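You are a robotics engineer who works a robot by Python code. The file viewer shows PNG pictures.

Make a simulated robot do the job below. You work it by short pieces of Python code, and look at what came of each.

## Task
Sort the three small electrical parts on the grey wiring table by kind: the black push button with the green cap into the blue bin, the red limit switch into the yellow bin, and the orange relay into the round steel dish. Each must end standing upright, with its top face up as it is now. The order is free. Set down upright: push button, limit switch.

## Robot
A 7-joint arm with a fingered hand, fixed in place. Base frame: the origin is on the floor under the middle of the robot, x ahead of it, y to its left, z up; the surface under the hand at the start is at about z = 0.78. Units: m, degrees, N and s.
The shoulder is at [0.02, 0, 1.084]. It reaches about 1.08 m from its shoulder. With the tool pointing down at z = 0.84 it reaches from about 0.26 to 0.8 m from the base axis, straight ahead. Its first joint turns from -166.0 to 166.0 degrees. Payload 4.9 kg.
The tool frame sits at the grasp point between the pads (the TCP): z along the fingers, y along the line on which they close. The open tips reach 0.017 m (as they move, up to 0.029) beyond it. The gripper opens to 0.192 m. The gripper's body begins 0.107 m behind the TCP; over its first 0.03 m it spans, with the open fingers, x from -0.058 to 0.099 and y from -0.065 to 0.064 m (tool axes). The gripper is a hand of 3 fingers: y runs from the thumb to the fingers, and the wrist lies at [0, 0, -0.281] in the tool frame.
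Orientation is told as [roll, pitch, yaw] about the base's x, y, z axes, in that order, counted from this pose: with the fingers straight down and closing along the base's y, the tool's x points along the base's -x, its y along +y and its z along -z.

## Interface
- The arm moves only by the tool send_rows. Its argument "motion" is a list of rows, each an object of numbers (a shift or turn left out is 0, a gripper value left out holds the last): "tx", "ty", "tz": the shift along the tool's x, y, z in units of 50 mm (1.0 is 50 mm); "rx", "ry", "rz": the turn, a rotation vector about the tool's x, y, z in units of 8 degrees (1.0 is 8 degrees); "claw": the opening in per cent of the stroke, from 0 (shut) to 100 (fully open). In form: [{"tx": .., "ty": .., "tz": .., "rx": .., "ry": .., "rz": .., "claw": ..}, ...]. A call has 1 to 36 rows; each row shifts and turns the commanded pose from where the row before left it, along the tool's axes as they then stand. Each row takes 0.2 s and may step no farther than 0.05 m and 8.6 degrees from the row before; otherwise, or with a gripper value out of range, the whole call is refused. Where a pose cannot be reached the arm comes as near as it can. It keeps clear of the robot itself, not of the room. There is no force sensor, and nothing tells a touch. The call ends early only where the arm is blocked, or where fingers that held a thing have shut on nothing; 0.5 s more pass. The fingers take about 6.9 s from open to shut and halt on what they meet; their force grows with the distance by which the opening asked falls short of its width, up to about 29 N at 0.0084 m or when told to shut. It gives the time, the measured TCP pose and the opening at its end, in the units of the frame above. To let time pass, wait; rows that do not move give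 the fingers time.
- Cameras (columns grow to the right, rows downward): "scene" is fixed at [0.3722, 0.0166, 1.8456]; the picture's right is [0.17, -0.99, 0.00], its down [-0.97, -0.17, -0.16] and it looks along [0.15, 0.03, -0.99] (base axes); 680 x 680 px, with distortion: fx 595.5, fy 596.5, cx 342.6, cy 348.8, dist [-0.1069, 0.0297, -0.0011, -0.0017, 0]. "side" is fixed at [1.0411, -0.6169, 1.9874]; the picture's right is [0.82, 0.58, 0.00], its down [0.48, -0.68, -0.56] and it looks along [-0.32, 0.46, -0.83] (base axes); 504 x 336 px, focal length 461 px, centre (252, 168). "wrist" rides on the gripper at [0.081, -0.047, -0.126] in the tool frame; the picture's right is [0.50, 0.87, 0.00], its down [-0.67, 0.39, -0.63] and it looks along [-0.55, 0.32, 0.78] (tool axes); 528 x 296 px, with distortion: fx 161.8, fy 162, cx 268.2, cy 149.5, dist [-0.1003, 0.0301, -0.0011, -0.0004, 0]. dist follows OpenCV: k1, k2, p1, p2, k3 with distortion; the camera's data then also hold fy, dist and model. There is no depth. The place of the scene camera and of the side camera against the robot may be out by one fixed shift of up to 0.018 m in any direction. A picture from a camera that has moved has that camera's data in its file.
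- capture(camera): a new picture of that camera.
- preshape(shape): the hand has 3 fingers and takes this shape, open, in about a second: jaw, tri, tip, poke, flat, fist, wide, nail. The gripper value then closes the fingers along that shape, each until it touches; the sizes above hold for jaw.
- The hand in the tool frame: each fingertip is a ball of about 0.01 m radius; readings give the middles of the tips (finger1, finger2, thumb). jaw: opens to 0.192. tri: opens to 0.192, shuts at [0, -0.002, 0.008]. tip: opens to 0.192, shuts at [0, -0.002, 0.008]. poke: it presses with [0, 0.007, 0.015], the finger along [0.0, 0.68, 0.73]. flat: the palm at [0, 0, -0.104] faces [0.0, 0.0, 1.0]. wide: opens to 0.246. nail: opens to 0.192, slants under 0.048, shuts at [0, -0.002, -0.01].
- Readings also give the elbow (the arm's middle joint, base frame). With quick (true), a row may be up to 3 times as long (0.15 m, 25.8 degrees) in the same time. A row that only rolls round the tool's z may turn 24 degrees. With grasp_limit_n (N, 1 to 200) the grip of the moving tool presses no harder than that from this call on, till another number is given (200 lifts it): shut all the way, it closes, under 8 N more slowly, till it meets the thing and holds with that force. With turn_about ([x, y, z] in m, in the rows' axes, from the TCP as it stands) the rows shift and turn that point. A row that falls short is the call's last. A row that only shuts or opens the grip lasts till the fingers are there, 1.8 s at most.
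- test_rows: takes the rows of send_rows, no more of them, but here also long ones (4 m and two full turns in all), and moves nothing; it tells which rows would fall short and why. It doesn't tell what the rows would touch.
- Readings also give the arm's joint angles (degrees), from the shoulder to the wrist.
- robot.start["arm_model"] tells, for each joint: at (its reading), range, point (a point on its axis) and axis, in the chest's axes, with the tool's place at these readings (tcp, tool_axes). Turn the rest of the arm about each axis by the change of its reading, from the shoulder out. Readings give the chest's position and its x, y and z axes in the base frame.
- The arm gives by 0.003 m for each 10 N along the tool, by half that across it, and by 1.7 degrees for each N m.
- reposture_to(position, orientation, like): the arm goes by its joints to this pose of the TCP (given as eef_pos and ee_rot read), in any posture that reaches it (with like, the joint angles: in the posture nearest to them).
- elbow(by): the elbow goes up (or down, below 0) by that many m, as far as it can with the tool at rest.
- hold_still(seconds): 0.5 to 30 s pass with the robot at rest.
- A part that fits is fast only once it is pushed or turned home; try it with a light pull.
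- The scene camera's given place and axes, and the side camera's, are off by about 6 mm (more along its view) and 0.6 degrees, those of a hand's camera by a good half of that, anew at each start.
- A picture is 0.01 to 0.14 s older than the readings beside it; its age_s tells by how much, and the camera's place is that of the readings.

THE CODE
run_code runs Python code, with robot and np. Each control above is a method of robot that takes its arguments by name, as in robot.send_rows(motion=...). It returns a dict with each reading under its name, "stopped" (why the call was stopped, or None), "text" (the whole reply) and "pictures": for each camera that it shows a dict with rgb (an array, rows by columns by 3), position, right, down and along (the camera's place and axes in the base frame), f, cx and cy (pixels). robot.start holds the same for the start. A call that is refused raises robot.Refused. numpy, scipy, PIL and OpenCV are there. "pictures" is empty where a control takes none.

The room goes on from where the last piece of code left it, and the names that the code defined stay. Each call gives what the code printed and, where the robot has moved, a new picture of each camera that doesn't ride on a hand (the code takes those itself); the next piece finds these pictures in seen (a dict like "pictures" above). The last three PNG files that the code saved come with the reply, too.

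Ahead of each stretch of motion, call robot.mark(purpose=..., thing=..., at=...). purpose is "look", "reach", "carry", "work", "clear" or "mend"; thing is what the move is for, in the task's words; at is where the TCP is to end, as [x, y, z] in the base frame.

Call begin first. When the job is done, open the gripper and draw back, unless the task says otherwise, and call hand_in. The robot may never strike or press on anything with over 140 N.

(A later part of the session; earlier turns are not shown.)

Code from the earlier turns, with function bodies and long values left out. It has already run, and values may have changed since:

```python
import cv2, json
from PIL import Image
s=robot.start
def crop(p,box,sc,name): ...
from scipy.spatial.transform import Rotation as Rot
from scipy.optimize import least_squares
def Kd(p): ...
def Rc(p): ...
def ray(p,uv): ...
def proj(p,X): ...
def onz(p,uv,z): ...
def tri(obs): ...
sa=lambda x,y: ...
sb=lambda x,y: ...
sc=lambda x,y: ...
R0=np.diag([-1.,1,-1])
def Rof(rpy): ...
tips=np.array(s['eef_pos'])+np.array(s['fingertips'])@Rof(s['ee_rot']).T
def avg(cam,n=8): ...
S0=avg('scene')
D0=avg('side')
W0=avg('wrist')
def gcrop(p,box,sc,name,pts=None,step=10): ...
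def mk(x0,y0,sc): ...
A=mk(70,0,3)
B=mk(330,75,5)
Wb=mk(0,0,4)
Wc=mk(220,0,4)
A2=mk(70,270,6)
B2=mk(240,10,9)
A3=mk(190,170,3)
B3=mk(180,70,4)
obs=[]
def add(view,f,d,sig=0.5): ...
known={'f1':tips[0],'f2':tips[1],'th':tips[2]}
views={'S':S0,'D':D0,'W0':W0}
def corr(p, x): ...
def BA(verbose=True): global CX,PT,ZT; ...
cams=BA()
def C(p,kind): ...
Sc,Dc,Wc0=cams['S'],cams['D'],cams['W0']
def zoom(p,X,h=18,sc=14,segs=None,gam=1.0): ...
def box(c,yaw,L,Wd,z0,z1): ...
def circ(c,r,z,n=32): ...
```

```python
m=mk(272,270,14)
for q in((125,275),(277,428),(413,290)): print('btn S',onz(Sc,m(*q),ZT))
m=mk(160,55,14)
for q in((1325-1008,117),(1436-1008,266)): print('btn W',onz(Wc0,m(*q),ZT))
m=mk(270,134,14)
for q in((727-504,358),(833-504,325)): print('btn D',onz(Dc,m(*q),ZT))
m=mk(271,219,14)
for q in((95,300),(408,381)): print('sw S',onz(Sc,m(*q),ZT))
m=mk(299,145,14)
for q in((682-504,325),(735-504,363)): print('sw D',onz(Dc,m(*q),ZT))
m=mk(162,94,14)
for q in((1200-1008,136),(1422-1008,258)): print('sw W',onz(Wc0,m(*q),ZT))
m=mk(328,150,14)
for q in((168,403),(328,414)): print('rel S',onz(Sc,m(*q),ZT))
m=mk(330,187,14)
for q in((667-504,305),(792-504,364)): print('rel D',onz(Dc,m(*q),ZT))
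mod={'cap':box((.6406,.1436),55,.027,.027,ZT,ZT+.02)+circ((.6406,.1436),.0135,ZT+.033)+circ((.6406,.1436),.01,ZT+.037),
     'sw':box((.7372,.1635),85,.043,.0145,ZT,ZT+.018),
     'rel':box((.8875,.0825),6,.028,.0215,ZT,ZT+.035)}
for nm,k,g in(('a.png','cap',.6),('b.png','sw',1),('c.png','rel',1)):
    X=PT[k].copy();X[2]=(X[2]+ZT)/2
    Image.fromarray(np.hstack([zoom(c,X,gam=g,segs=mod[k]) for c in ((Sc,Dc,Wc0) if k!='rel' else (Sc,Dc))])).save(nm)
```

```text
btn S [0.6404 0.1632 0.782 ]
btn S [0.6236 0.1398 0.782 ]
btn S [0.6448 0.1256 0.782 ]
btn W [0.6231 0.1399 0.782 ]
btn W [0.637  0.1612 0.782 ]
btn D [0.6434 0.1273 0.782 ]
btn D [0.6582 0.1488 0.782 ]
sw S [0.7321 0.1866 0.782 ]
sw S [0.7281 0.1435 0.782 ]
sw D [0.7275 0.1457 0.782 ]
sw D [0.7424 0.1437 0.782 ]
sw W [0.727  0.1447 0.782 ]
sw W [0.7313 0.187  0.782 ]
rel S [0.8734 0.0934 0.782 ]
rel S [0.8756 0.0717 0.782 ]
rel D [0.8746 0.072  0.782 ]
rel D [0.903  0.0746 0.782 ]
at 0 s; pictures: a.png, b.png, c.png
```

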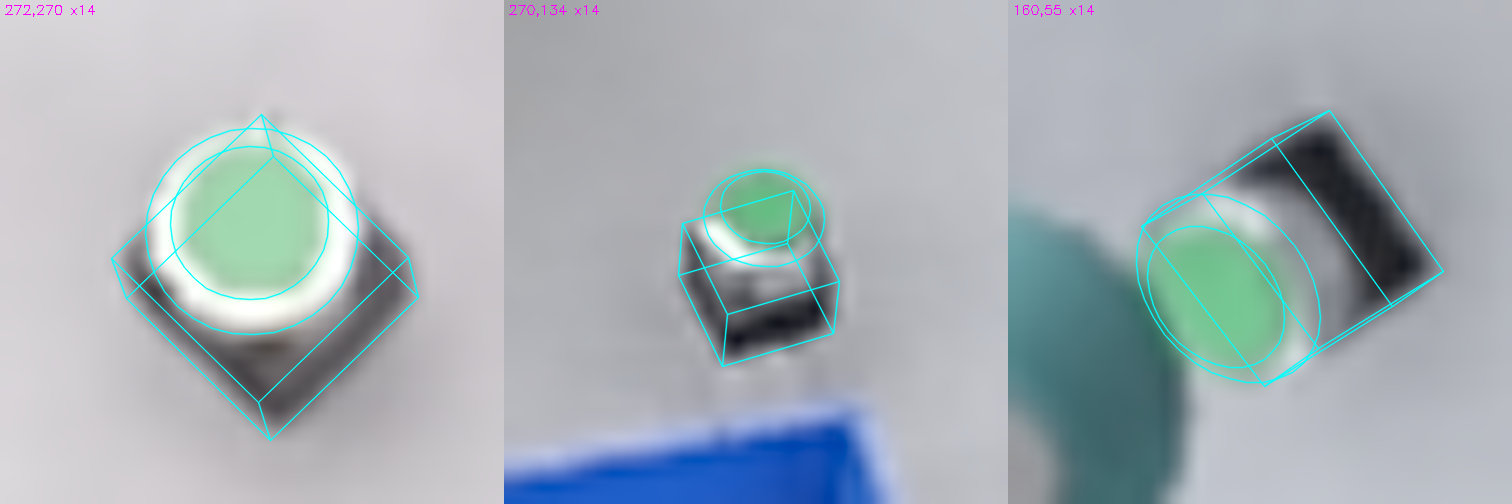

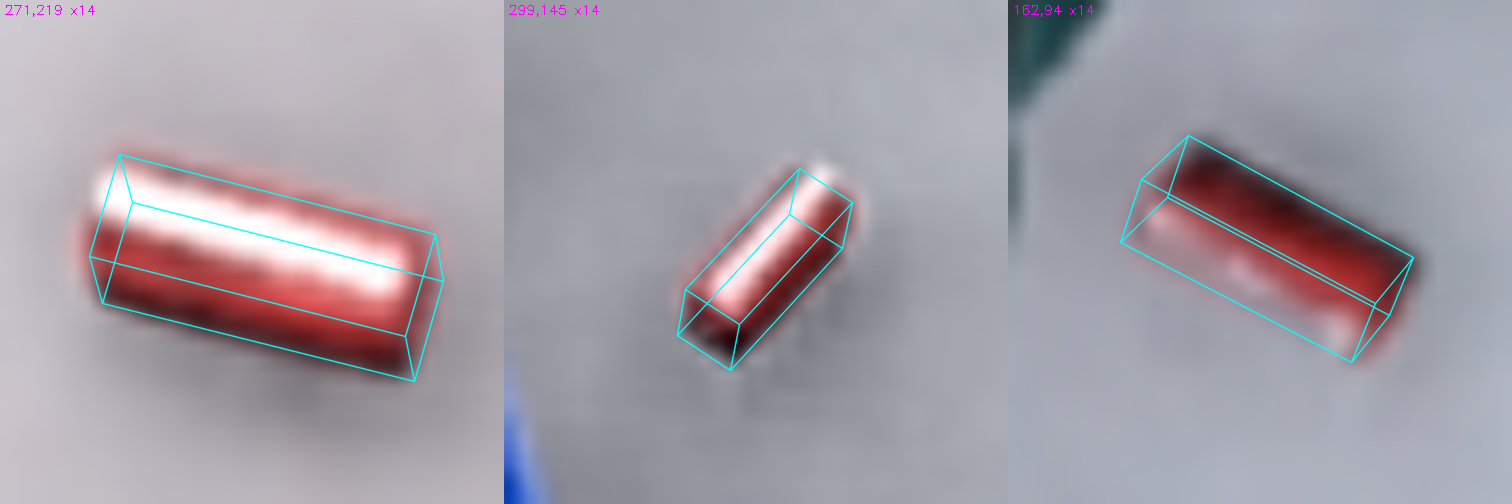

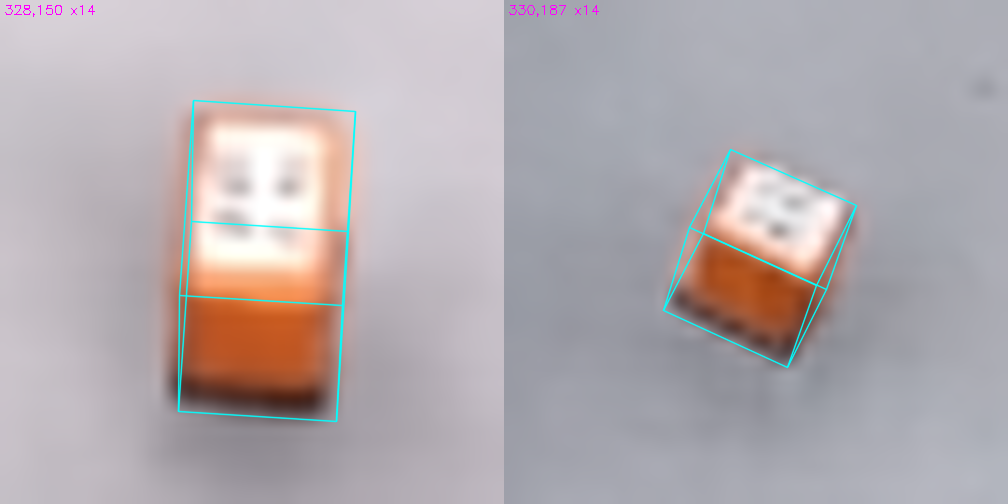

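```python
# dish: rim and floor circles from both fixed cameras
def fitcirc(ptsS,ptsD,z0):
    def r(x): return [np.linalg.norm(onz(c,q,x[3])[:2]-x[:2])-x[2] for c,P in((Sc,ptsS),(Dc,ptsD)) for q in P]
    o=least_squares(r,[.77,-.25,.07,z0]);return o.x,np.abs(o.fun).max()
print('rim',fitcirc([A3(*q) for q in((985,85),(872,198),(1113,208),(1000,322),(905,118),(1078,120),(1080,288),(908,284))],[B3(*q) for q in((317,719),(203,828),(432,828),(318,938))],.83))
print('floor',fitcirc([A3(*q) for q in((975,124),(884,215),(1079,222),(985,313))],[B3(*q) for q in((316,755),(221,845),(412,845))],.785))
print('dish centre',onz(Sc,A3(980,219),ZT+.003))
print('Y3',tri([(Sc,A3(237,971)),(Dc,B3(62,126))]),'Y4',tri([(Sc,A3(60,779)),(Dc,B3(222,86))]),'Y4t',tri([(Sc,A3(107,706)),(Dc,B3(240,86))]))
print('Yfloor1',onz(Sc,A3(364,514),ZT+.003),'Yfloor4',tri([(Sc,A3(80,782)),(Dc,B3(219,131))]))
print('Bfloor1',tri([(Sc,A3(446,272)),(Dc,B3(453,432))]),onz(Sc,A3(670,108),ZT+.003))
# motion helpers
cmd={'p':np.array([0.5493,0.3143,1.0323]),'R':R0.copy(),'c':100.}
def Rpose(yaw,tilt=0,az=0):
    # tool z leans outward (toward azimuth az) by tilt
    a=np.radians(az); ax=np.array([np.sin(a),-np.cos(a),0])
    return Rot.from_rotvec(ax*np.radians(tilt)).as_matrix()@Rot.from_euler('z',yaw,degrees=True).as_matrix()@R0
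def rows_of(traj,start=None):
    p,R=(cmd['p'],cmd['R']) if start is None else start
    out=[]
    for q,Q,c in traj:
        t=R.T@(q-p)/.05; r=np.degrees(Rot.from_matrix(R.T@Q).as_rotvec())/8
        d=dict(zip(('tx','ty','tz','rx','ry','rz'),[round(float(v),5) for v in np.r_[t,r]]))
        if c is not None: d['claw']=round(float(c),2)
        out.append(d);p,R=q,Q
    return out
print(Rpose(0,23,5)[:,2])
for tl in(16,18,20,22,24):
    for yw in(-84,):
        r=robot.test_rows(motion=rows_of([(np.array([.86,.083,.9]),Rpose(yw,tl,6),None),(np.array([.888,.083,.85]),Rpose(yw,tl,6),None),(np.array([.886,.083,.812]),Rpose(yw,tl,6),None)]))
        print(tl,yw,r['text'])
print(robot.test_rows(motion=rows_of([(np.array([.736,.154,.87]),Rpose(-5),None),(np.array([.736,.154,.805]),Rpose(-5),None),(np.array([.736,.154,.93]),Rpose(-5),None)]))['text'])
```

```text
rim (array([ 0.8022, -0.2523,  0.0749,  0.8239]), np.float64(0.0024462569874816598))
floor (array([ 0.8028, -0.2536,  0.0623,  0.7942]), np.float64(0.0017644621631252022))
dish centre [ 0.8048 -0.2553  0.785 ]
Y3 (array([0.2866, 0.1144, 0.839 ]), [array([-1.7, -2.4]), array([-1.4,  0.2])]) Y4 (array([0.3705, 0.2292, 0.8384]), [array([-0.6, -0.7]), array([-0.4,  0.1])]) Y4t (array([0.4128, 0.2005, 0.8888]), [array([-0.3, -0.3]), array([-0.2,  0.1])])
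Yfloor1 [0.5549 0.091  0.785 ] Yfloor4 (array([0.3689, 0.2273, 0.7842]), [array([0.2, 0.2]), array([ 0.1, -0. ])])
Bfloor1 (array([0.706 , 0.0676, 0.805 ]), [array([-0.2, -0.3]), array([-0.2,  0.1])]) [ 0.8421 -0.0523  0.785 ]
[ 0.3892  0.0341 -0.9205]
16 -84 would fall short: row 2 (row 2: the arm is stretched; short by 0.005 m and 0.0 degrees; another posture of the arm reaches the last pose)
fingertips at the last pose, as now bent (base frame): [[0.929, 0.179, 0.819], [0.948, -0.002, 0.819], [0.787, 0.073, 0.775]]
18 -84 every row is in reach
fingertips at the last pose, as now bent (base frame): [[0.929, 0.179, 0.82], [0.948, -0.002, 0.82], [0.788, 0.073, 0.771]]
20 -84 every row is in reach
fingertips at the last pose, as now bent (base frame): [[0.929, 0.179, 0.822], [0.948, -0.002, 0.822], [0.79, 0.073, 0.768]]
22 -84 every row is in reach
fingertips at the last pose, as now bent (base frame): [[0.928, 0.179, 0.824], [0.947, -0.002, 0.824], [0.791, 0.073, 0.765]]
24 -84 every row is in reach
fingertips at the last pose, as now bent (base frame): [[0.928, 0.179, 0.826], [0.947, -0.002, 0.826], [0.793, 0.074, 0.761]]
every row is in reach
fingertips at the last pose, as now bent (base frame): [[0.65, 0.215, 0.922], [0.831, 0.199, 0.922], [0.727, 0.049, 0.922]]
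at 0 s; pictures: scene, side
```

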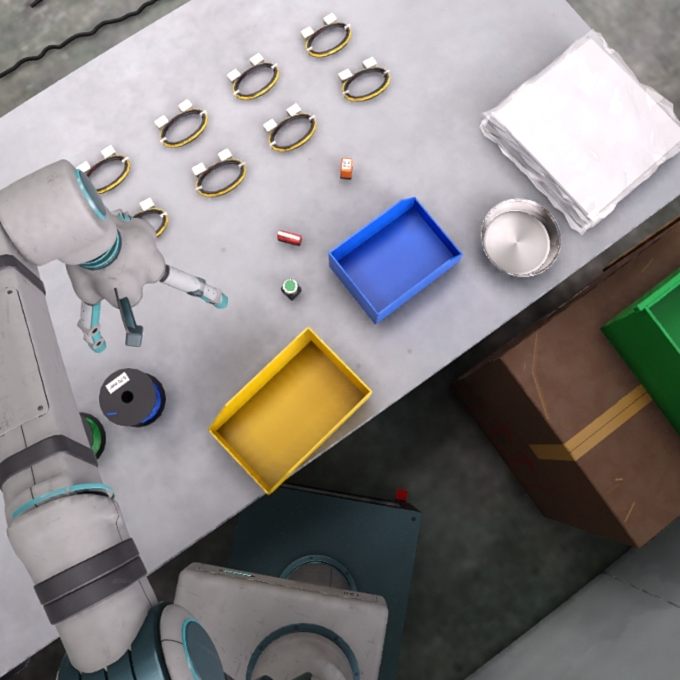

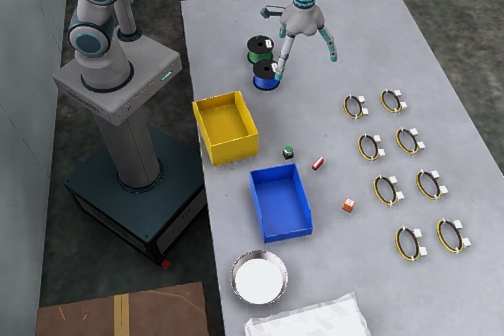

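```python
from scipy.interpolate import BSpline
from scipy.spatial.transform import Slerp
def ease(u): return u*u*(3-2*u)
def path(ctrl,Rend,n,c=None,rot_span=(0,1),c_span=(0,1)):
    # smooth curve from the commanded pose by the control points, eased in time
    P=np.array([cmd['p']]+[np.array(q,float) for q in ctrl]);k=min(2,len(P)-1)
    t=np.r_[[0]*k,np.linspace(0,1,len(P)-k+1),[1]*k]
    X=BSpline(t,P,k)(np.linspace(0,1,600));L=np.r_[0,np.cumsum(np.linalg.norm(np.diff(X,axis=0),axis=1))]
    sl=Slerp([0,1],Rot.from_matrix([cmd['R'],Rend]));out=[]
    for i in range(1,n+1):
        u=i/n;q=np.array([np.interp(ease(u)*L[-1],L,X[:,j]) for j in range(3)]) if L[-1]>1e-9 else P[-1]
        ur=ease(np.clip((u-rot_span[0])/(rot_span[1]-rot_span[0]),0,1));uc=np.clip((u-c_span[0])/(c_span[1]-c_span[0]),0,1)
        out.append((q,sl(ur).as_matrix(),None if c is None else cmd['c']+(c-cmd['c'])*uc))
    return out
log=[]
def go(traj,**kw):
    global last
    r=robot.send_rows(motion=rows_of(traj),**kw);last=r;log.append(r)
    cmd['p'],cmd['R']=traj[-1][0].copy(),traj[-1][1].copy()
    cs=[c for _,_,c in traj if c is not None]
    if cs: cmd['c']=cs[-1]
    print(r['text']);print('stopped',r['stopped'])
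    Rm=Rof(r['ee_rot'])
    print('err mm',(np.array(r['eef_pos'])-cmd['p'])*1000,'deg',np.degrees(Rot.from_matrix(Rm@cmd['R'].T).as_rotvec()))
    print('tips',tipsW(r).round(4).tolist())
    return r
def tipsW(r): return np.array(r['eef_pos'])+np.array(r['fingertips'])@Rof(r['ee_rot']).T
robot.mark(purpose='reach',thing='red limit switch',at=[.736,.154,.81])
tr=path([(.736,.154,.99),(.736,.154,.855)],Rpose(-5),26,c=22)
go(tr)
W1=avg('wrist');S1=avg('scene');D1=avg('side');r1=last
gcrop(W1,(0,0,528,296),2,'a.png',step=50,pts=proj(C(W1,'W'),tipsW(r1)))
Image.fromarray(np.hstack([zoom(C(W1,'W'),(.737,.1645,.79),h=45,sc=8,segs=sg) for sg in (None,mod['sw'])])).save('b.png')
```

```text
time_s: 5.7
eef_pos: [0.7367, 0.1533, 0.8537]
ee_rot: [0.0, 0.2, -4.7]
opening: 0.0384
shape: jaw
fingertips: [[0.0116, 0.0073, -0.0001], [-0.0128, 0.0068, 0.0002], [0.0, -0.018, 0.0013]]
joint angles: [-17.4, 54.1, 5.4, 51.1, 0.2, 69.4, -67.9]
elbow: [0.3311, 0.0965, 1.2485]
joints allow a turn about the tool's z of: [240.0, -100.0]
chest position: [-0.0006, 0.0007, 1.0843]
chest axes: [[1.0, 0.0, -0.0001], [0.0, 1.0, -0.0001], [0.0001, 0.0001, 1.0]]
stopped None
err mm [ 0.7 -0.7 -1.3] deg [0.0169 0.1993 0.3   ]
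tips [[0.7257, 0.1615, 0.8538], [0.75, 0.159, 0.8535], [0.7352, 0.1354, 0.8524]]
at 6 s; pictures: scene, side, a.png, b.png
```

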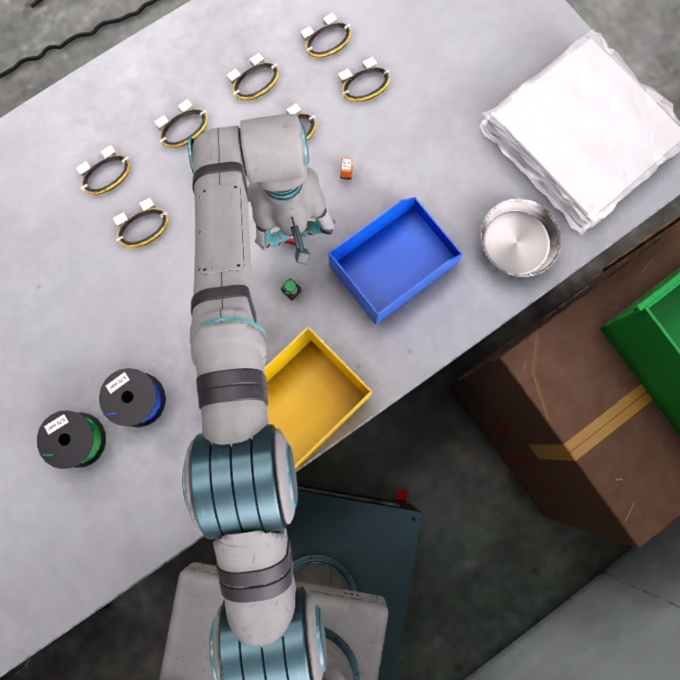

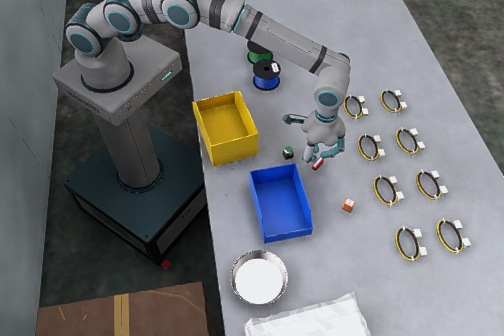

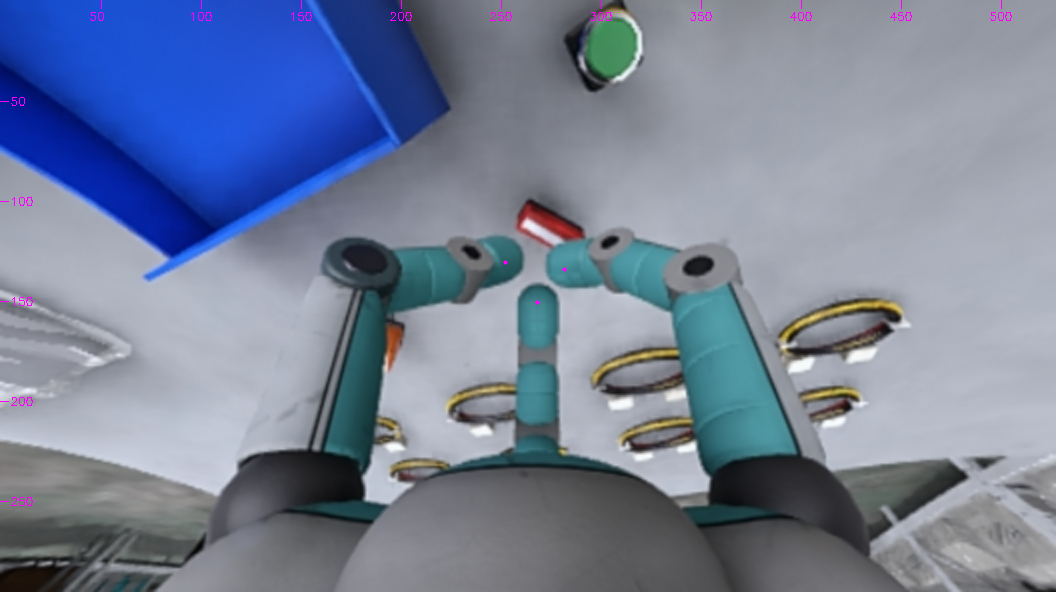

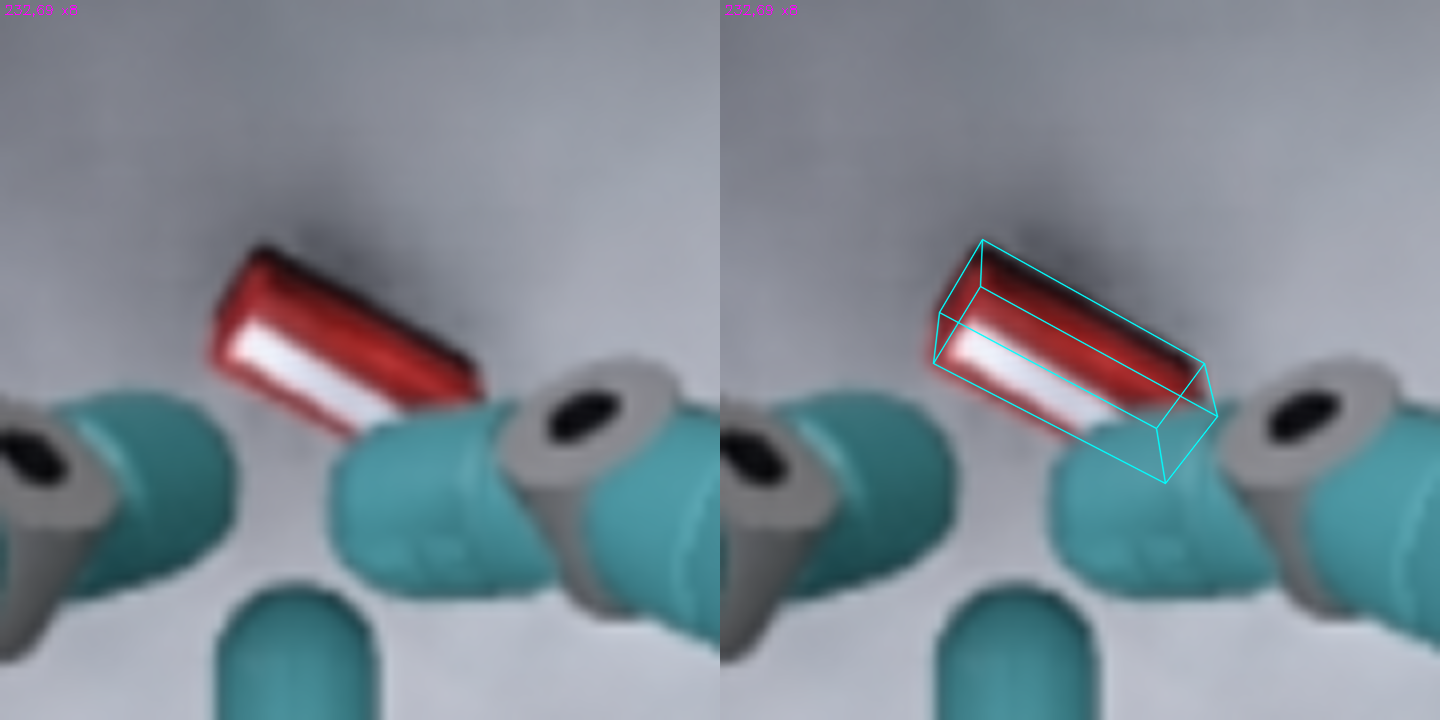

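```python
print(robot.test_rows(motion=[{'tx':0}])['text'])
W1b=avg('wrist');D1b=avg('side')
print(np.abs(W1b['rgb']-W1['rgb']).mean(), W1b['position'],W1['position'])
gcrop(W1b,(110,60,420,260),4,'a.png',step=20,pts=proj(C(W1b,'W'),tipsW(r1)))
gcrop(D1b,(270,95,360,185),10,'b.png',pts=proj(C(D1b,'D'),tipsW(r1)))
Image.fromarray(np.hstack([zoom(C(W1,'W'),(.641,.1438,.80),h=30,sc=12,segs=sg,gam=.7) for sg in (None,mod['cap'])])).save('c.png')
```

```text
every row is in reach
fingertips at the last pose, as now bent (base frame): [[0.724, 0.162, 0.855], [0.748, 0.16, 0.855], [0.734, 0.136, 0.853]]
0.60293976504914 [0.6533 0.1127 0.9789] [0.6533 0.1127 0.9789]
at 6 s; pictures: scene, side, a.png, b.png, c.png
```

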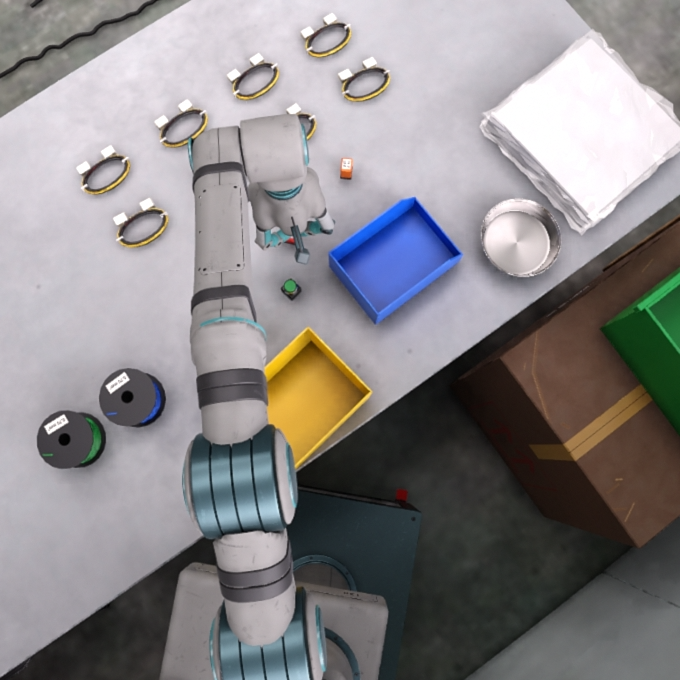

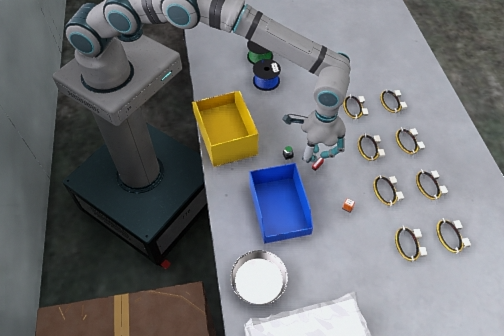

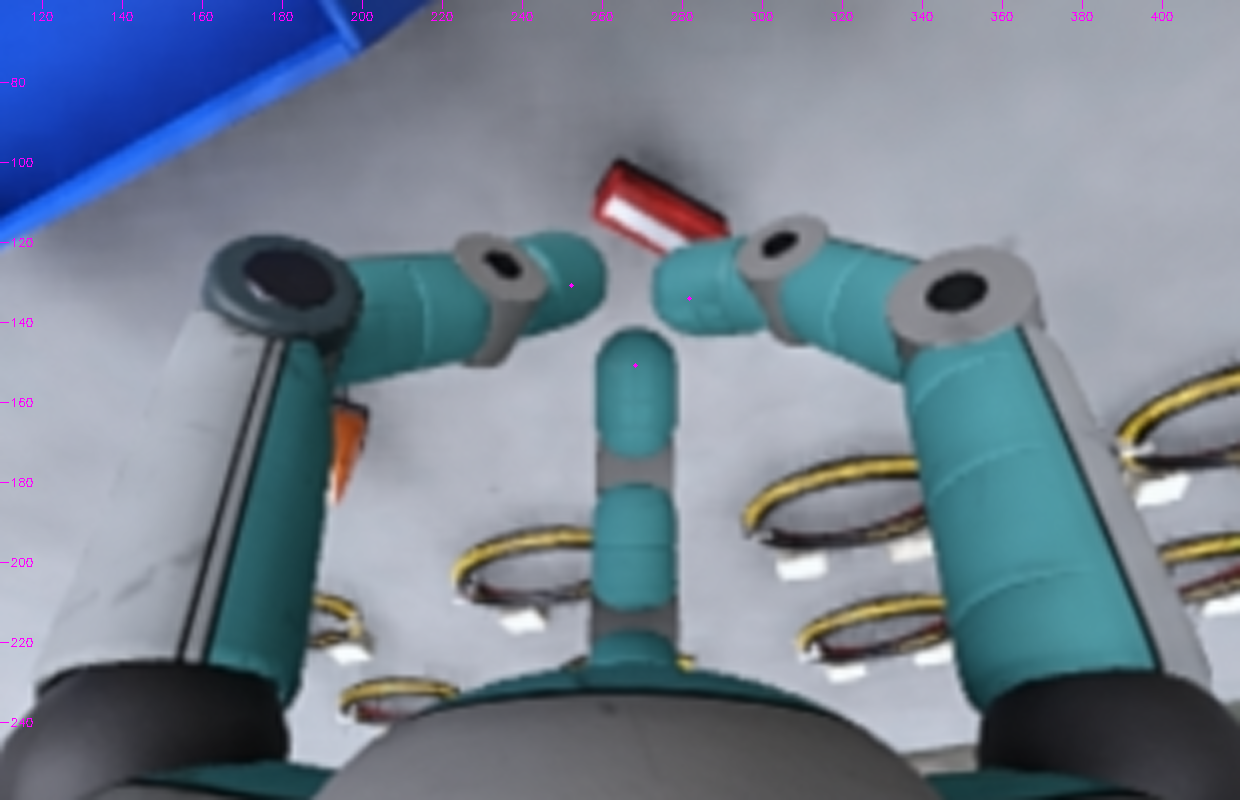

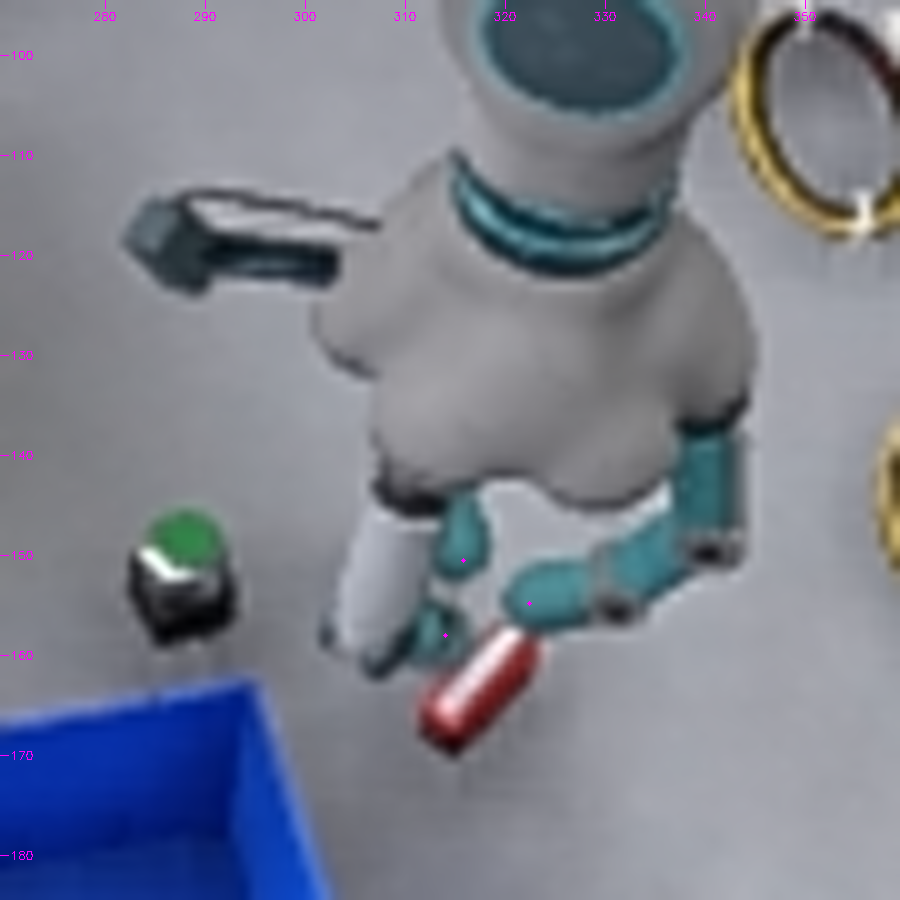

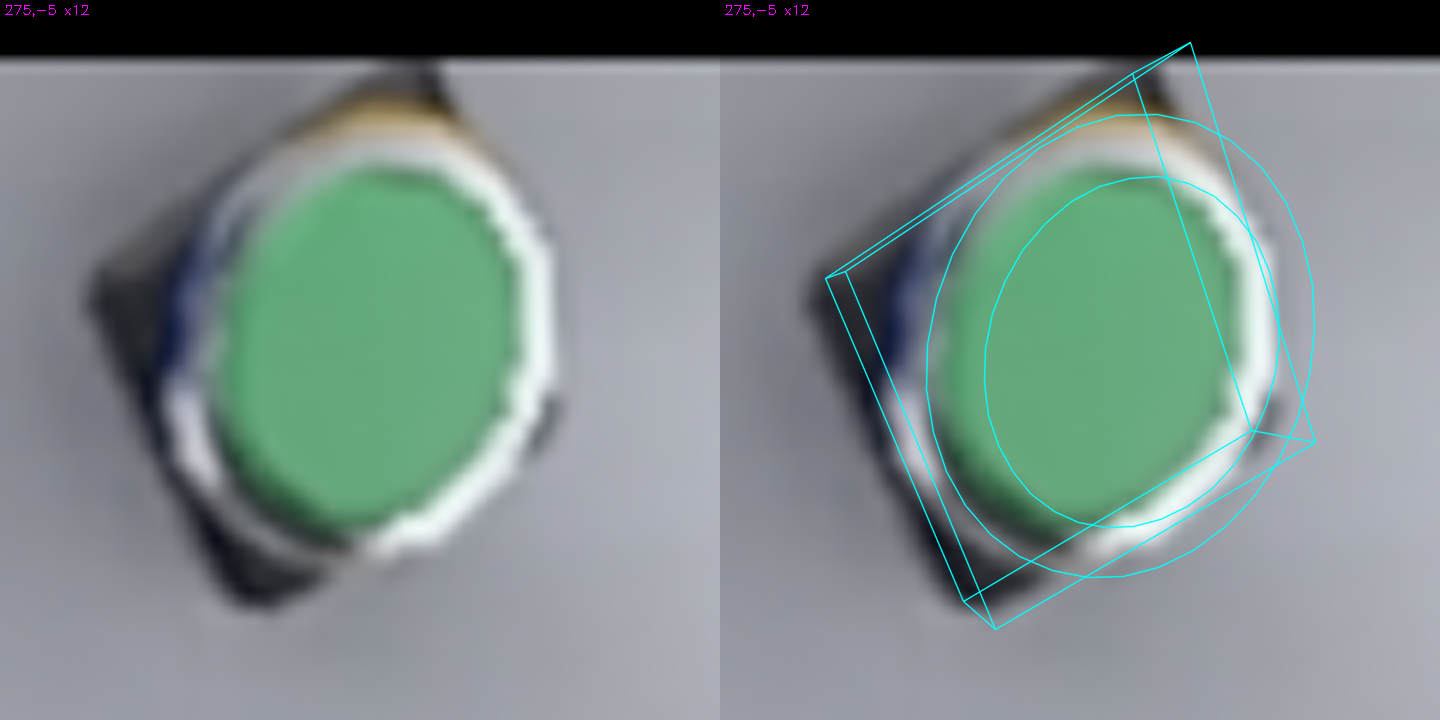

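```python
views['W1']=W1;views['D1']=D1
add('W1',mk(110,60,4),dict(spot1=(494,489),N3b=(521,621),N2b=(801,568),F2b=(844,670),N1b=(1163,490)))
add('W1',mk(0,0,2),dict(N1a=(860,355),F1a=(841,427)))
add('W1',mk(275,-5,12),dict(cap=(374,342)))
t1=tipsW(r1);known.update(f2_1=t1[1],f1_1=t1[0],th_1=t1[2])
add('D1',mk(270,95,10),dict(f2_1=(536,597),f1_1=(461,550)),.8)
add('W1',mk(110,60,4),dict(f2_1=(635,366),f1_1=(695,292),th_1=(562,276)),1.5)
cams=BA()
Sc,Dc,Wc0,Wc1=cams['S'],cams['D'],cams['W0'],cams['W1']
def fingerpt(cam,r,uv,off):
    R=Rof(r['ee_rot']);o,v=ray(cam,uv);o=R.T@(o-np.array(r['eef_pos']));v=R.T@v
    e=np.array([.866,.5,0]);n=np.array([.5,-.866,0]);X=o+v*(off-o@n)/(v@n);return np.round([X@e,X[2]],4)
for off in(.0105,.012):
    print('open',fingerpt(Wc0,s,Wc(743,495),off),fingerpt(Wc0,s,Wc(682,346),off))
    m=mk(110,60,4);print('now',fingerpt(Wc1,r1,m(956,291),off),fingerpt(Wc1,r1,m(780,243),off))
mod['sw']=box((.7378,.1625),85,.042,.015,ZT,ZT+.018)
X=(.737,.163,.79)
Image.fromarray(np.vstack([np.hstack([zoom(c,X,segs=mod['sw']) for c in (Sc,Dc)]),np.hstack([zoom(Wc0,X,segs=mod['sw']),zoom(Wc1,X,h=28,sc=9,segs=mod['sw'])])])).save('a.png')
```

```text
cost 32.28893138701644 n 254 130 ZT 0.7820054106321237 0.0015982597241655033
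S [ 0.0029 -0.0063  0.003 ] [0.155  0.7499 0.1999] [0.0036 0.0033 0.0029]
D [0.0014 0.0132 0.0017] [-0.0002 -0.1253  0.3581] [0.0055 0.0048 0.0043]
W [ 0.0026  0.0022 -0.0003] [-0.3609 -0.7085 -0.3465] [0.0009 0.0009 0.0011]
  big F1a W1 [-1.4521 -1.3298]
spot1 [0.905  0.1555 0.782 ] [0.0016 0.0013 0.0016]
spot2 [0.6978 0.2813 0.782 ] [0.0012 0.0012 0.0016]
cap [0.6412 0.1418 0.8183] [0.0008 0.0008 0.0019]
Y1 [0.5591 0.0911 0.8885] [0.001  0.001  0.0017]
hole [0.3987 0.3769 0.8422] [0.0011 0.0017 0.0035]
spot3 [0.5714 0.6134 0.782 ] [0.0017 0.0025 0.0016]
gl [0.3282 0.4925 0.837 ] [0.0048 0.0076 0.0101]
bl [0.419  0.3978 0.8443] [0.0011 0.0028 0.0066]
Y2 [ 0.4735 -0.0271  0.8907] [0.0012 0.0013 0.0029]
spot4 [ 0.5677 -0.0889  0.782 ] [0.0014 0.0015 0.0016]
spot5 [ 0.5251 -0.0017  0.782 ] [0.0012 0.0013 0.0016]
B1 [0.7001 0.0795 0.8591] [0.0013 0.0012 0.0027]
B2 [ 0.6076 -0.0196  0.8597] [0.0013 0.0013 0.0027]
B3 [ 0.7495 -0.1528  0.8222] [0.0017 0.0015 0.0028]
B4 [ 0.8423 -0.0528  0.8224] [0.0017 0.0015 0.0027]
sw [0.7384 0.1625 0.8023] [0.0014 0.0014 0.003 ]
rel [0.8887 0.0806 0.8192] [0.0017 0.0014 0.0027]
open [ 0.0869 -0.0577] [ 0.1001 -0.0204]
now [ 0.0613 -0.0479] [ 0.039  -0.0145]
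open [ 0.086  -0.0592] [ 0.0989 -0.0227]
now [ 0.061  -0.0497] [ 0.0392 -0.017 ]
at 6 s; pictures: a.png
```

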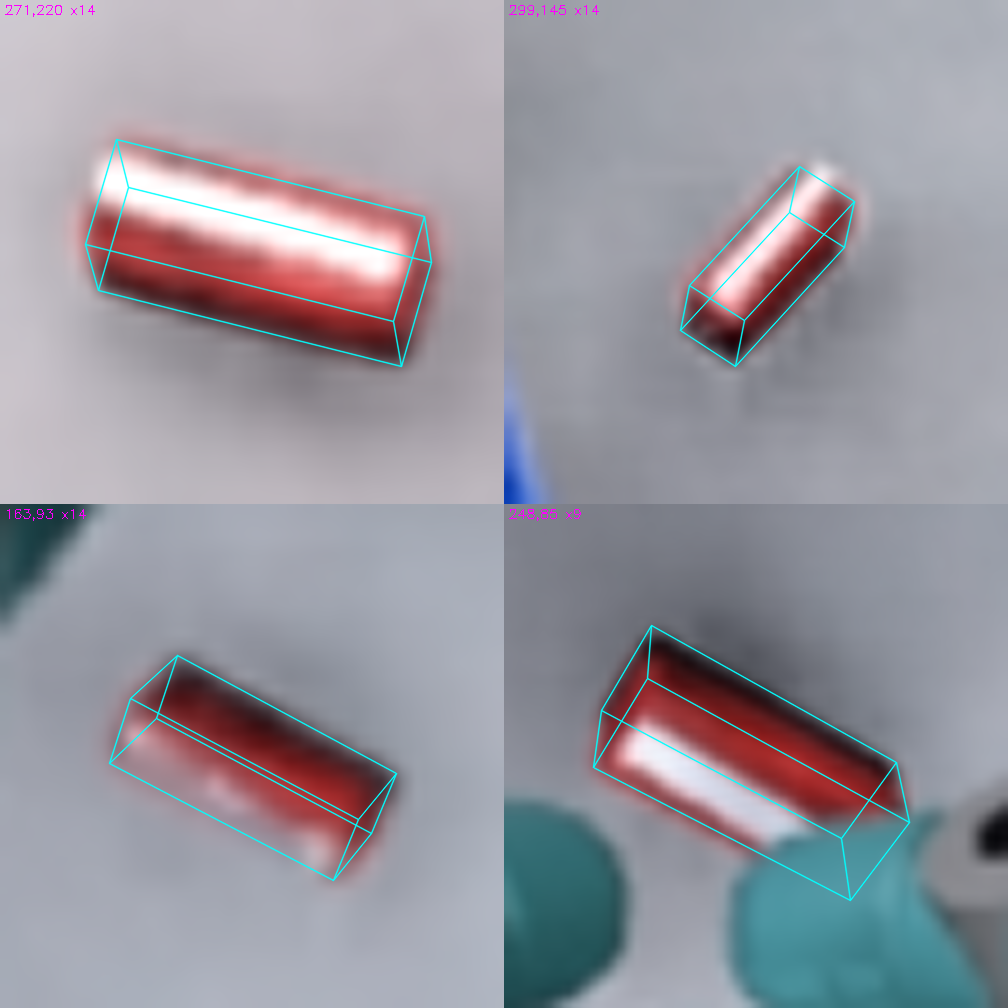

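```python
robot.mark(purpose='reach',thing='red limit switch',at=[.737,.1525,.803])
tr=path([(.7367,.1528,.83)],Rpose(-5.2),5,c=28,c_span=(0,.8))
go(tr)
W2=avg('wrist');r2=last
gcrop(W2,(110,60,420,260),4,'a.png',step=20,pts=proj(C(W2,'W'),tipsW(r2)))
```

```text
time_s: 7.2
eef_pos: [0.736, 0.1536, 0.8297]
ee_rot: [0.1, 0.3, -5.3]
opening: 0.0536
shape: jaw
fingertips: [[0.0318, 0.0175, 0.0084], [-0.031, 0.0182, 0.0081], [0.0001, -0.0355, 0.0072]]
joint angles: [-17.4, 55.3, 6.3, 51.1, 0.2, 67.5, -67.4]
elbow: [0.3336, 0.1002, 1.2361]
joints allow a turn about the tool's z of: [240.0, -100.0]
chest position: [-0.0006, 0.0007, 1.0843]
chest axes: [[1.0, 0.0, -0.0001], [0.0, 1.0, -0.0001], [0.0001, 0.0001, 1.0]]
stopped None
err mm [-0.7  0.8 -0.3] deg [ 0.127   0.2896 -0.1003]
tips [[0.7059, 0.174, 0.8215], [0.7685, 0.1689, 0.8215], [0.7326, 0.1183, 0.8224]]
at 7 s; pictures: scene, side, a.png
```

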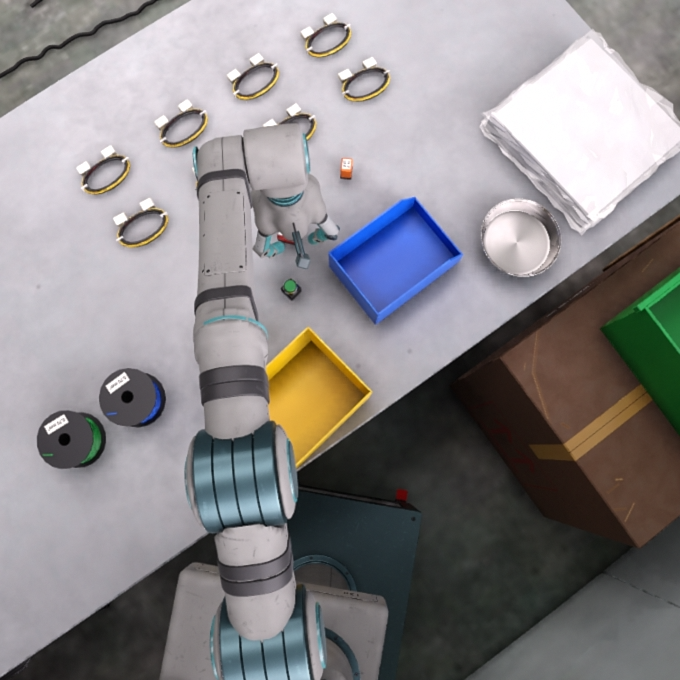

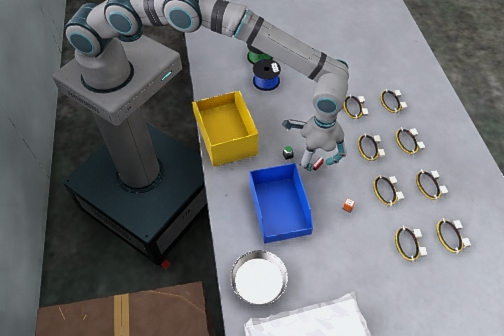

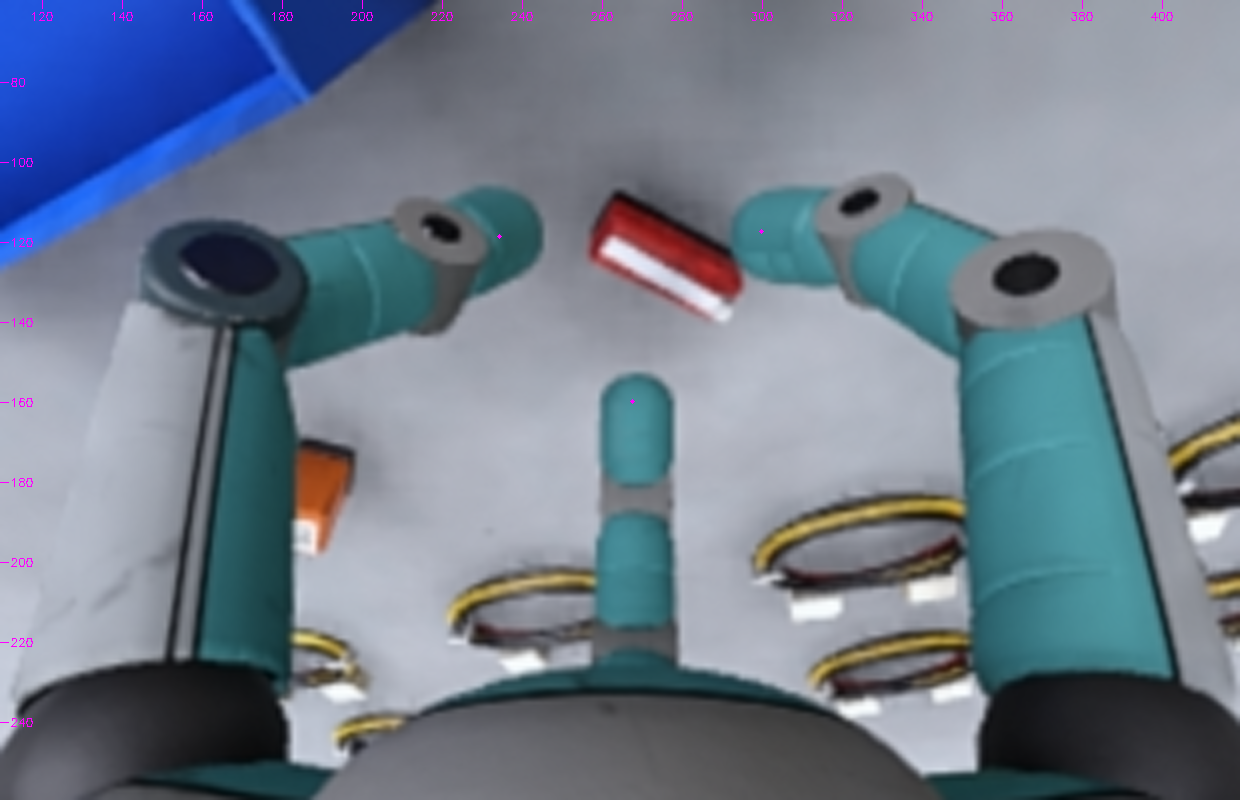

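```python
tr=path([(.7375,.1522,.8027)],Rpose(-5.0),5)
tr+=[(tr[-1][0],tr[-1][1],0.)]*2
go(tr,grasp_limit_n=8)
W3=avg('wrist');r3=last
gcrop(W3,(180,70,360,200),6,'a.png',step=20,pts=proj(C(W3,'W'),tipsW(r3)))
Image.fromarray(np.hstack([zoom(C(Wx,'W'),X,h=35,sc=9,segs=mod['sw']) for Wx in (W2,W3)])).save('b.png')
```

```text
time_s: 10.7
eef_pos: [0.735, 0.1535, 0.8037]
ee_rot: [0.1, 0.3, -5.3]
opening: 0.0193
shape: jaw
fingertips: [[0.0153, 0.0096, 0.007], [-0.0155, 0.0093, 0.0077], [0.0001, -0.0199, 0.0071]]
joint angles: [-17.4, 56.8, 7.2, 51.0, 0.2, 65.2, -67.4]
elbow: [0.3363, 0.0999, 1.2256]
joints allow a turn about the tool's z of: [240.0, -100.0]
chest position: [-0.0006, 0.0007, 1.0843]
chest axes: [[1.0, 0.0, -0.0001], [0.0, 1.0, -0.0001], [0.0001, 0.0001, 1.0]]
stopped None
err mm [-2.5  1.3  1. ] deg [ 0.1265  0.2898 -0.3003]
tips [[0.7206, 0.1645, 0.7968], [0.7513, 0.1613, 0.7959], [0.733, 0.1337, 0.7966]]
at 11 s; pictures: scene, side, a.png, b.png
```

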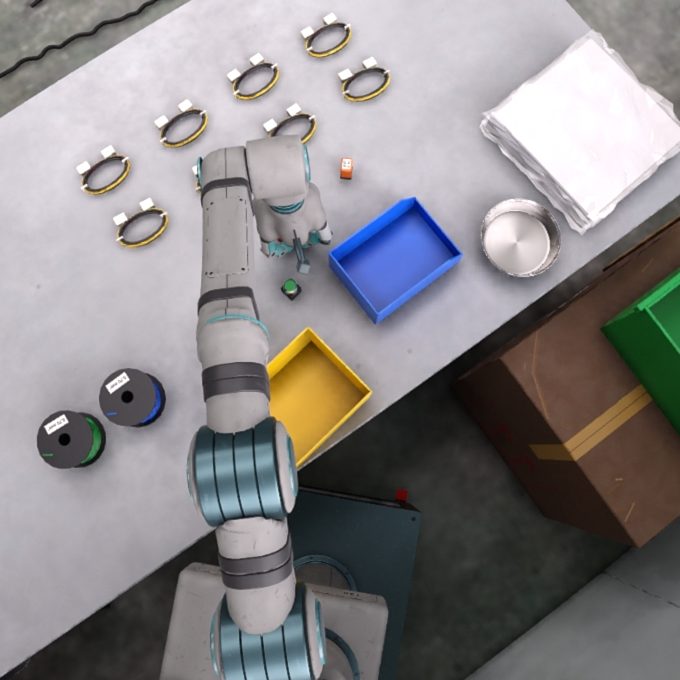

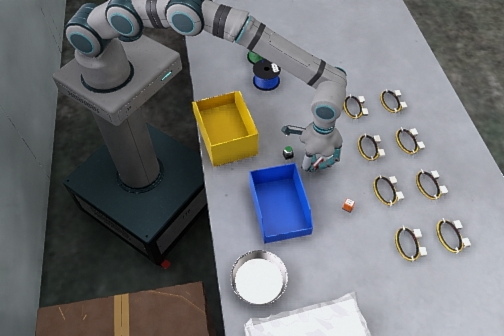

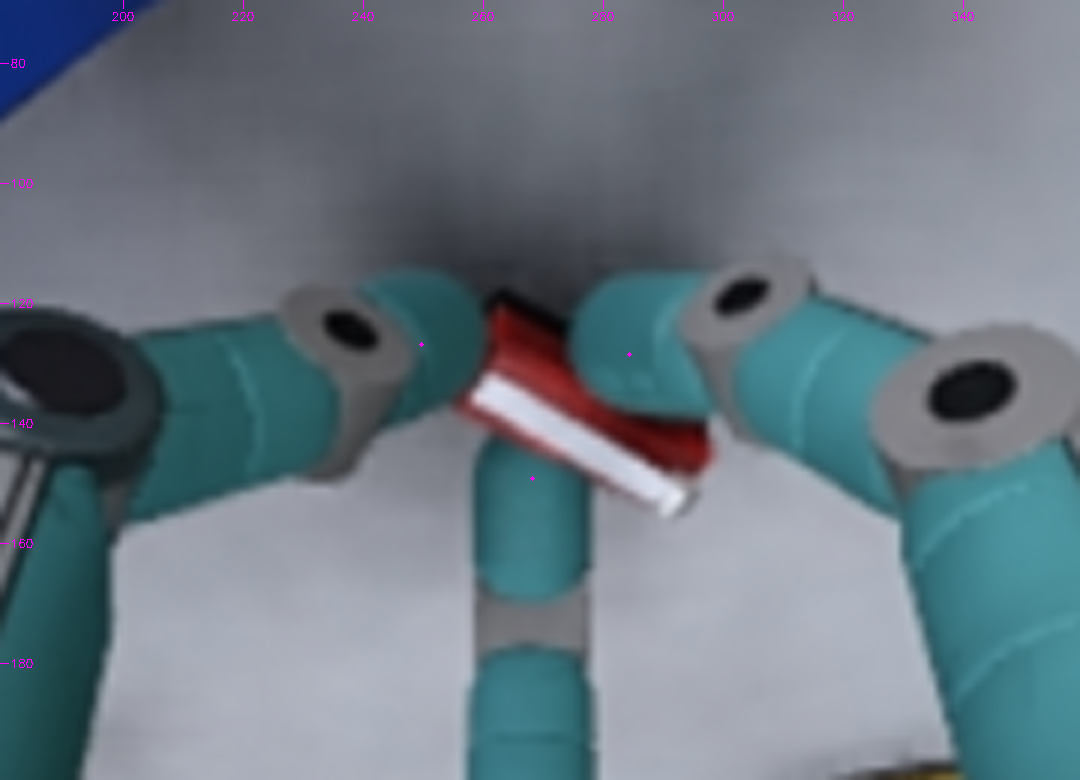

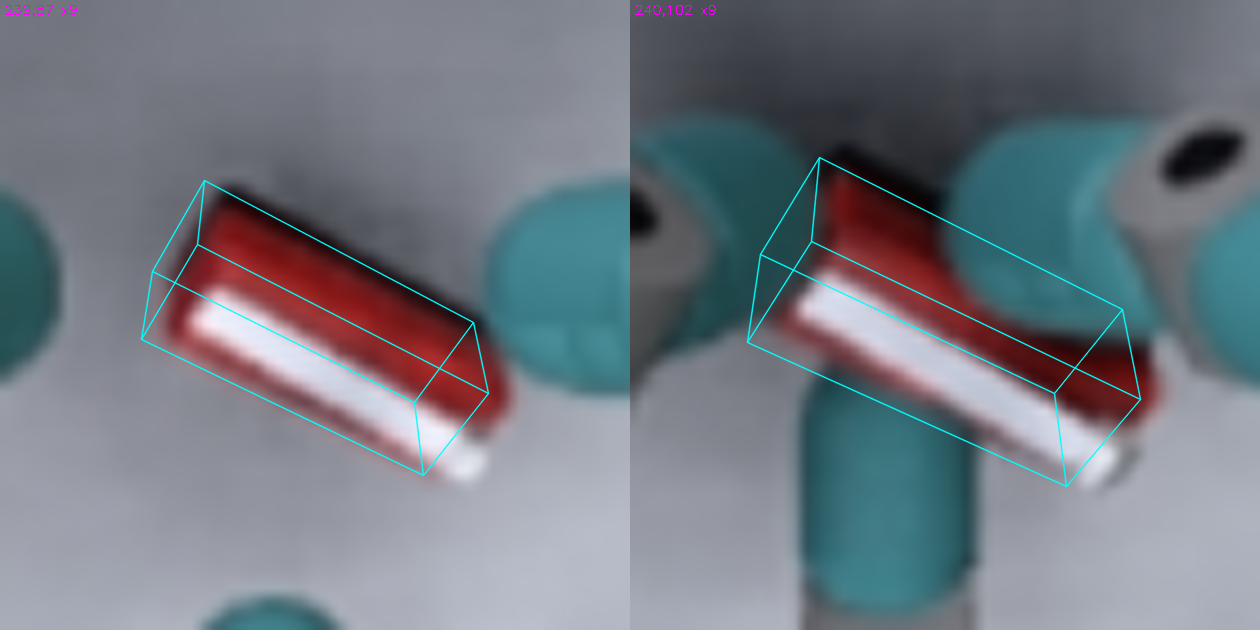

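```python
for off in(.0105,.012):
    m=mk(110,60,4);print('28%',fingerpt(C(W2,'W'),r2,m(1026,274),off),fingerpt(C(W2,'W'),r2,m(859,201),off),'rim',fingerpt(C(W2,'W'),r2,m(1114,270),off))
    m=mk(180,70,6);print('grasp',fingerpt(C(W3,'W'),r3,m(972,391),off),fingerpt(C(W3,'W'),r3,m(742,296),off))
def rect(P,z): return [(np.r_[P[i][:2],z],np.r_[P[(i+1)%4][:2],z]) for i in range(4)]
def ortho(p,c,yaw,z,hx,hy,res=.0003,grid=.01):
    a=np.radians(yaw);e=np.array([np.cos(a),np.sin(a)]);f=np.array([-e[1],e[0]])
    us=np.arange(-hx,hx,res);vs=np.arange(hy,-hy,-res);U,V=np.meshgrid(us,vs)
    P=np.c_[np.array(c[:2])+U.reshape(-1,1)*e+V.reshape(-1,1)*f,np.full(U.size,z)]
    K,d=Kd(p);Xc=(P-np.array(p['position']))@Rc(p);x=Xc[:,0]/Xc[:,2];y=Xc[:,1]/Xc[:,2];r2_=x*x+y*y;g=1+d[0]*r2_+d[1]*r2_**2
    xx=x*g+2*d[2]*x*y+d[3]*(r2_+2*x*x);yy=y*g+d[2]*(r2_+2*y*y)+2*d[3]*x*y
    mx=(K[0,0]*xx+K[0,2]);my=(K[1,1]*yy+K[1,2]);mx[Xc[:,2]<=0]=-9
    im=cv2.remap(np.asarray(p['rgb'],np.float32),mx.reshape(U.shape).astype(np.float32),my.reshape(U.shape).astype(np.float32),cv2.INTER_CUBIC)
    im=np.clip(im,0,255).astype(np.uint8).copy()
    for u in np.arange(-np.floor(hx/grid),np.floor(hx/grid)+.1)*grid:
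        for v in np.arange(-np.floor(hy/grid),np.floor(hy/grid)+.1)*grid:
            cv2.circle(im,(int(round((u+hx)/res)),int(round((hy-v)/res))),3 if abs(u)+abs(v)<1e-9 else 1,(255,0,255),-1)
    return im
Image.fromarray(ortho(Sc,(.422,.1005),144,.889,.15,.09)).save('a.png')
Image.fromarray(ortho(Dc,(.422,.1005),144,.889,.15,.09)).save('b.png')
Image.fromarray(ortho(Sc,(.422,.1005),144,.785,.15,.09)).save('c.png')
```

```text
28% [ 0.0721 -0.0521] [ 0.0574 -0.0146] rim [ 0.081 -0.058]
grasp [ 0.0581 -0.0465] [ 0.0393 -0.0106]
28% [ 0.0715 -0.0538] [ 0.0572 -0.0172] rim [ 0.0802 -0.0596]
grasp [ 0.0579 -0.0482] [ 0.0395 -0.0132]
at 11 s; pictures: a.png, b.png, c.png
```

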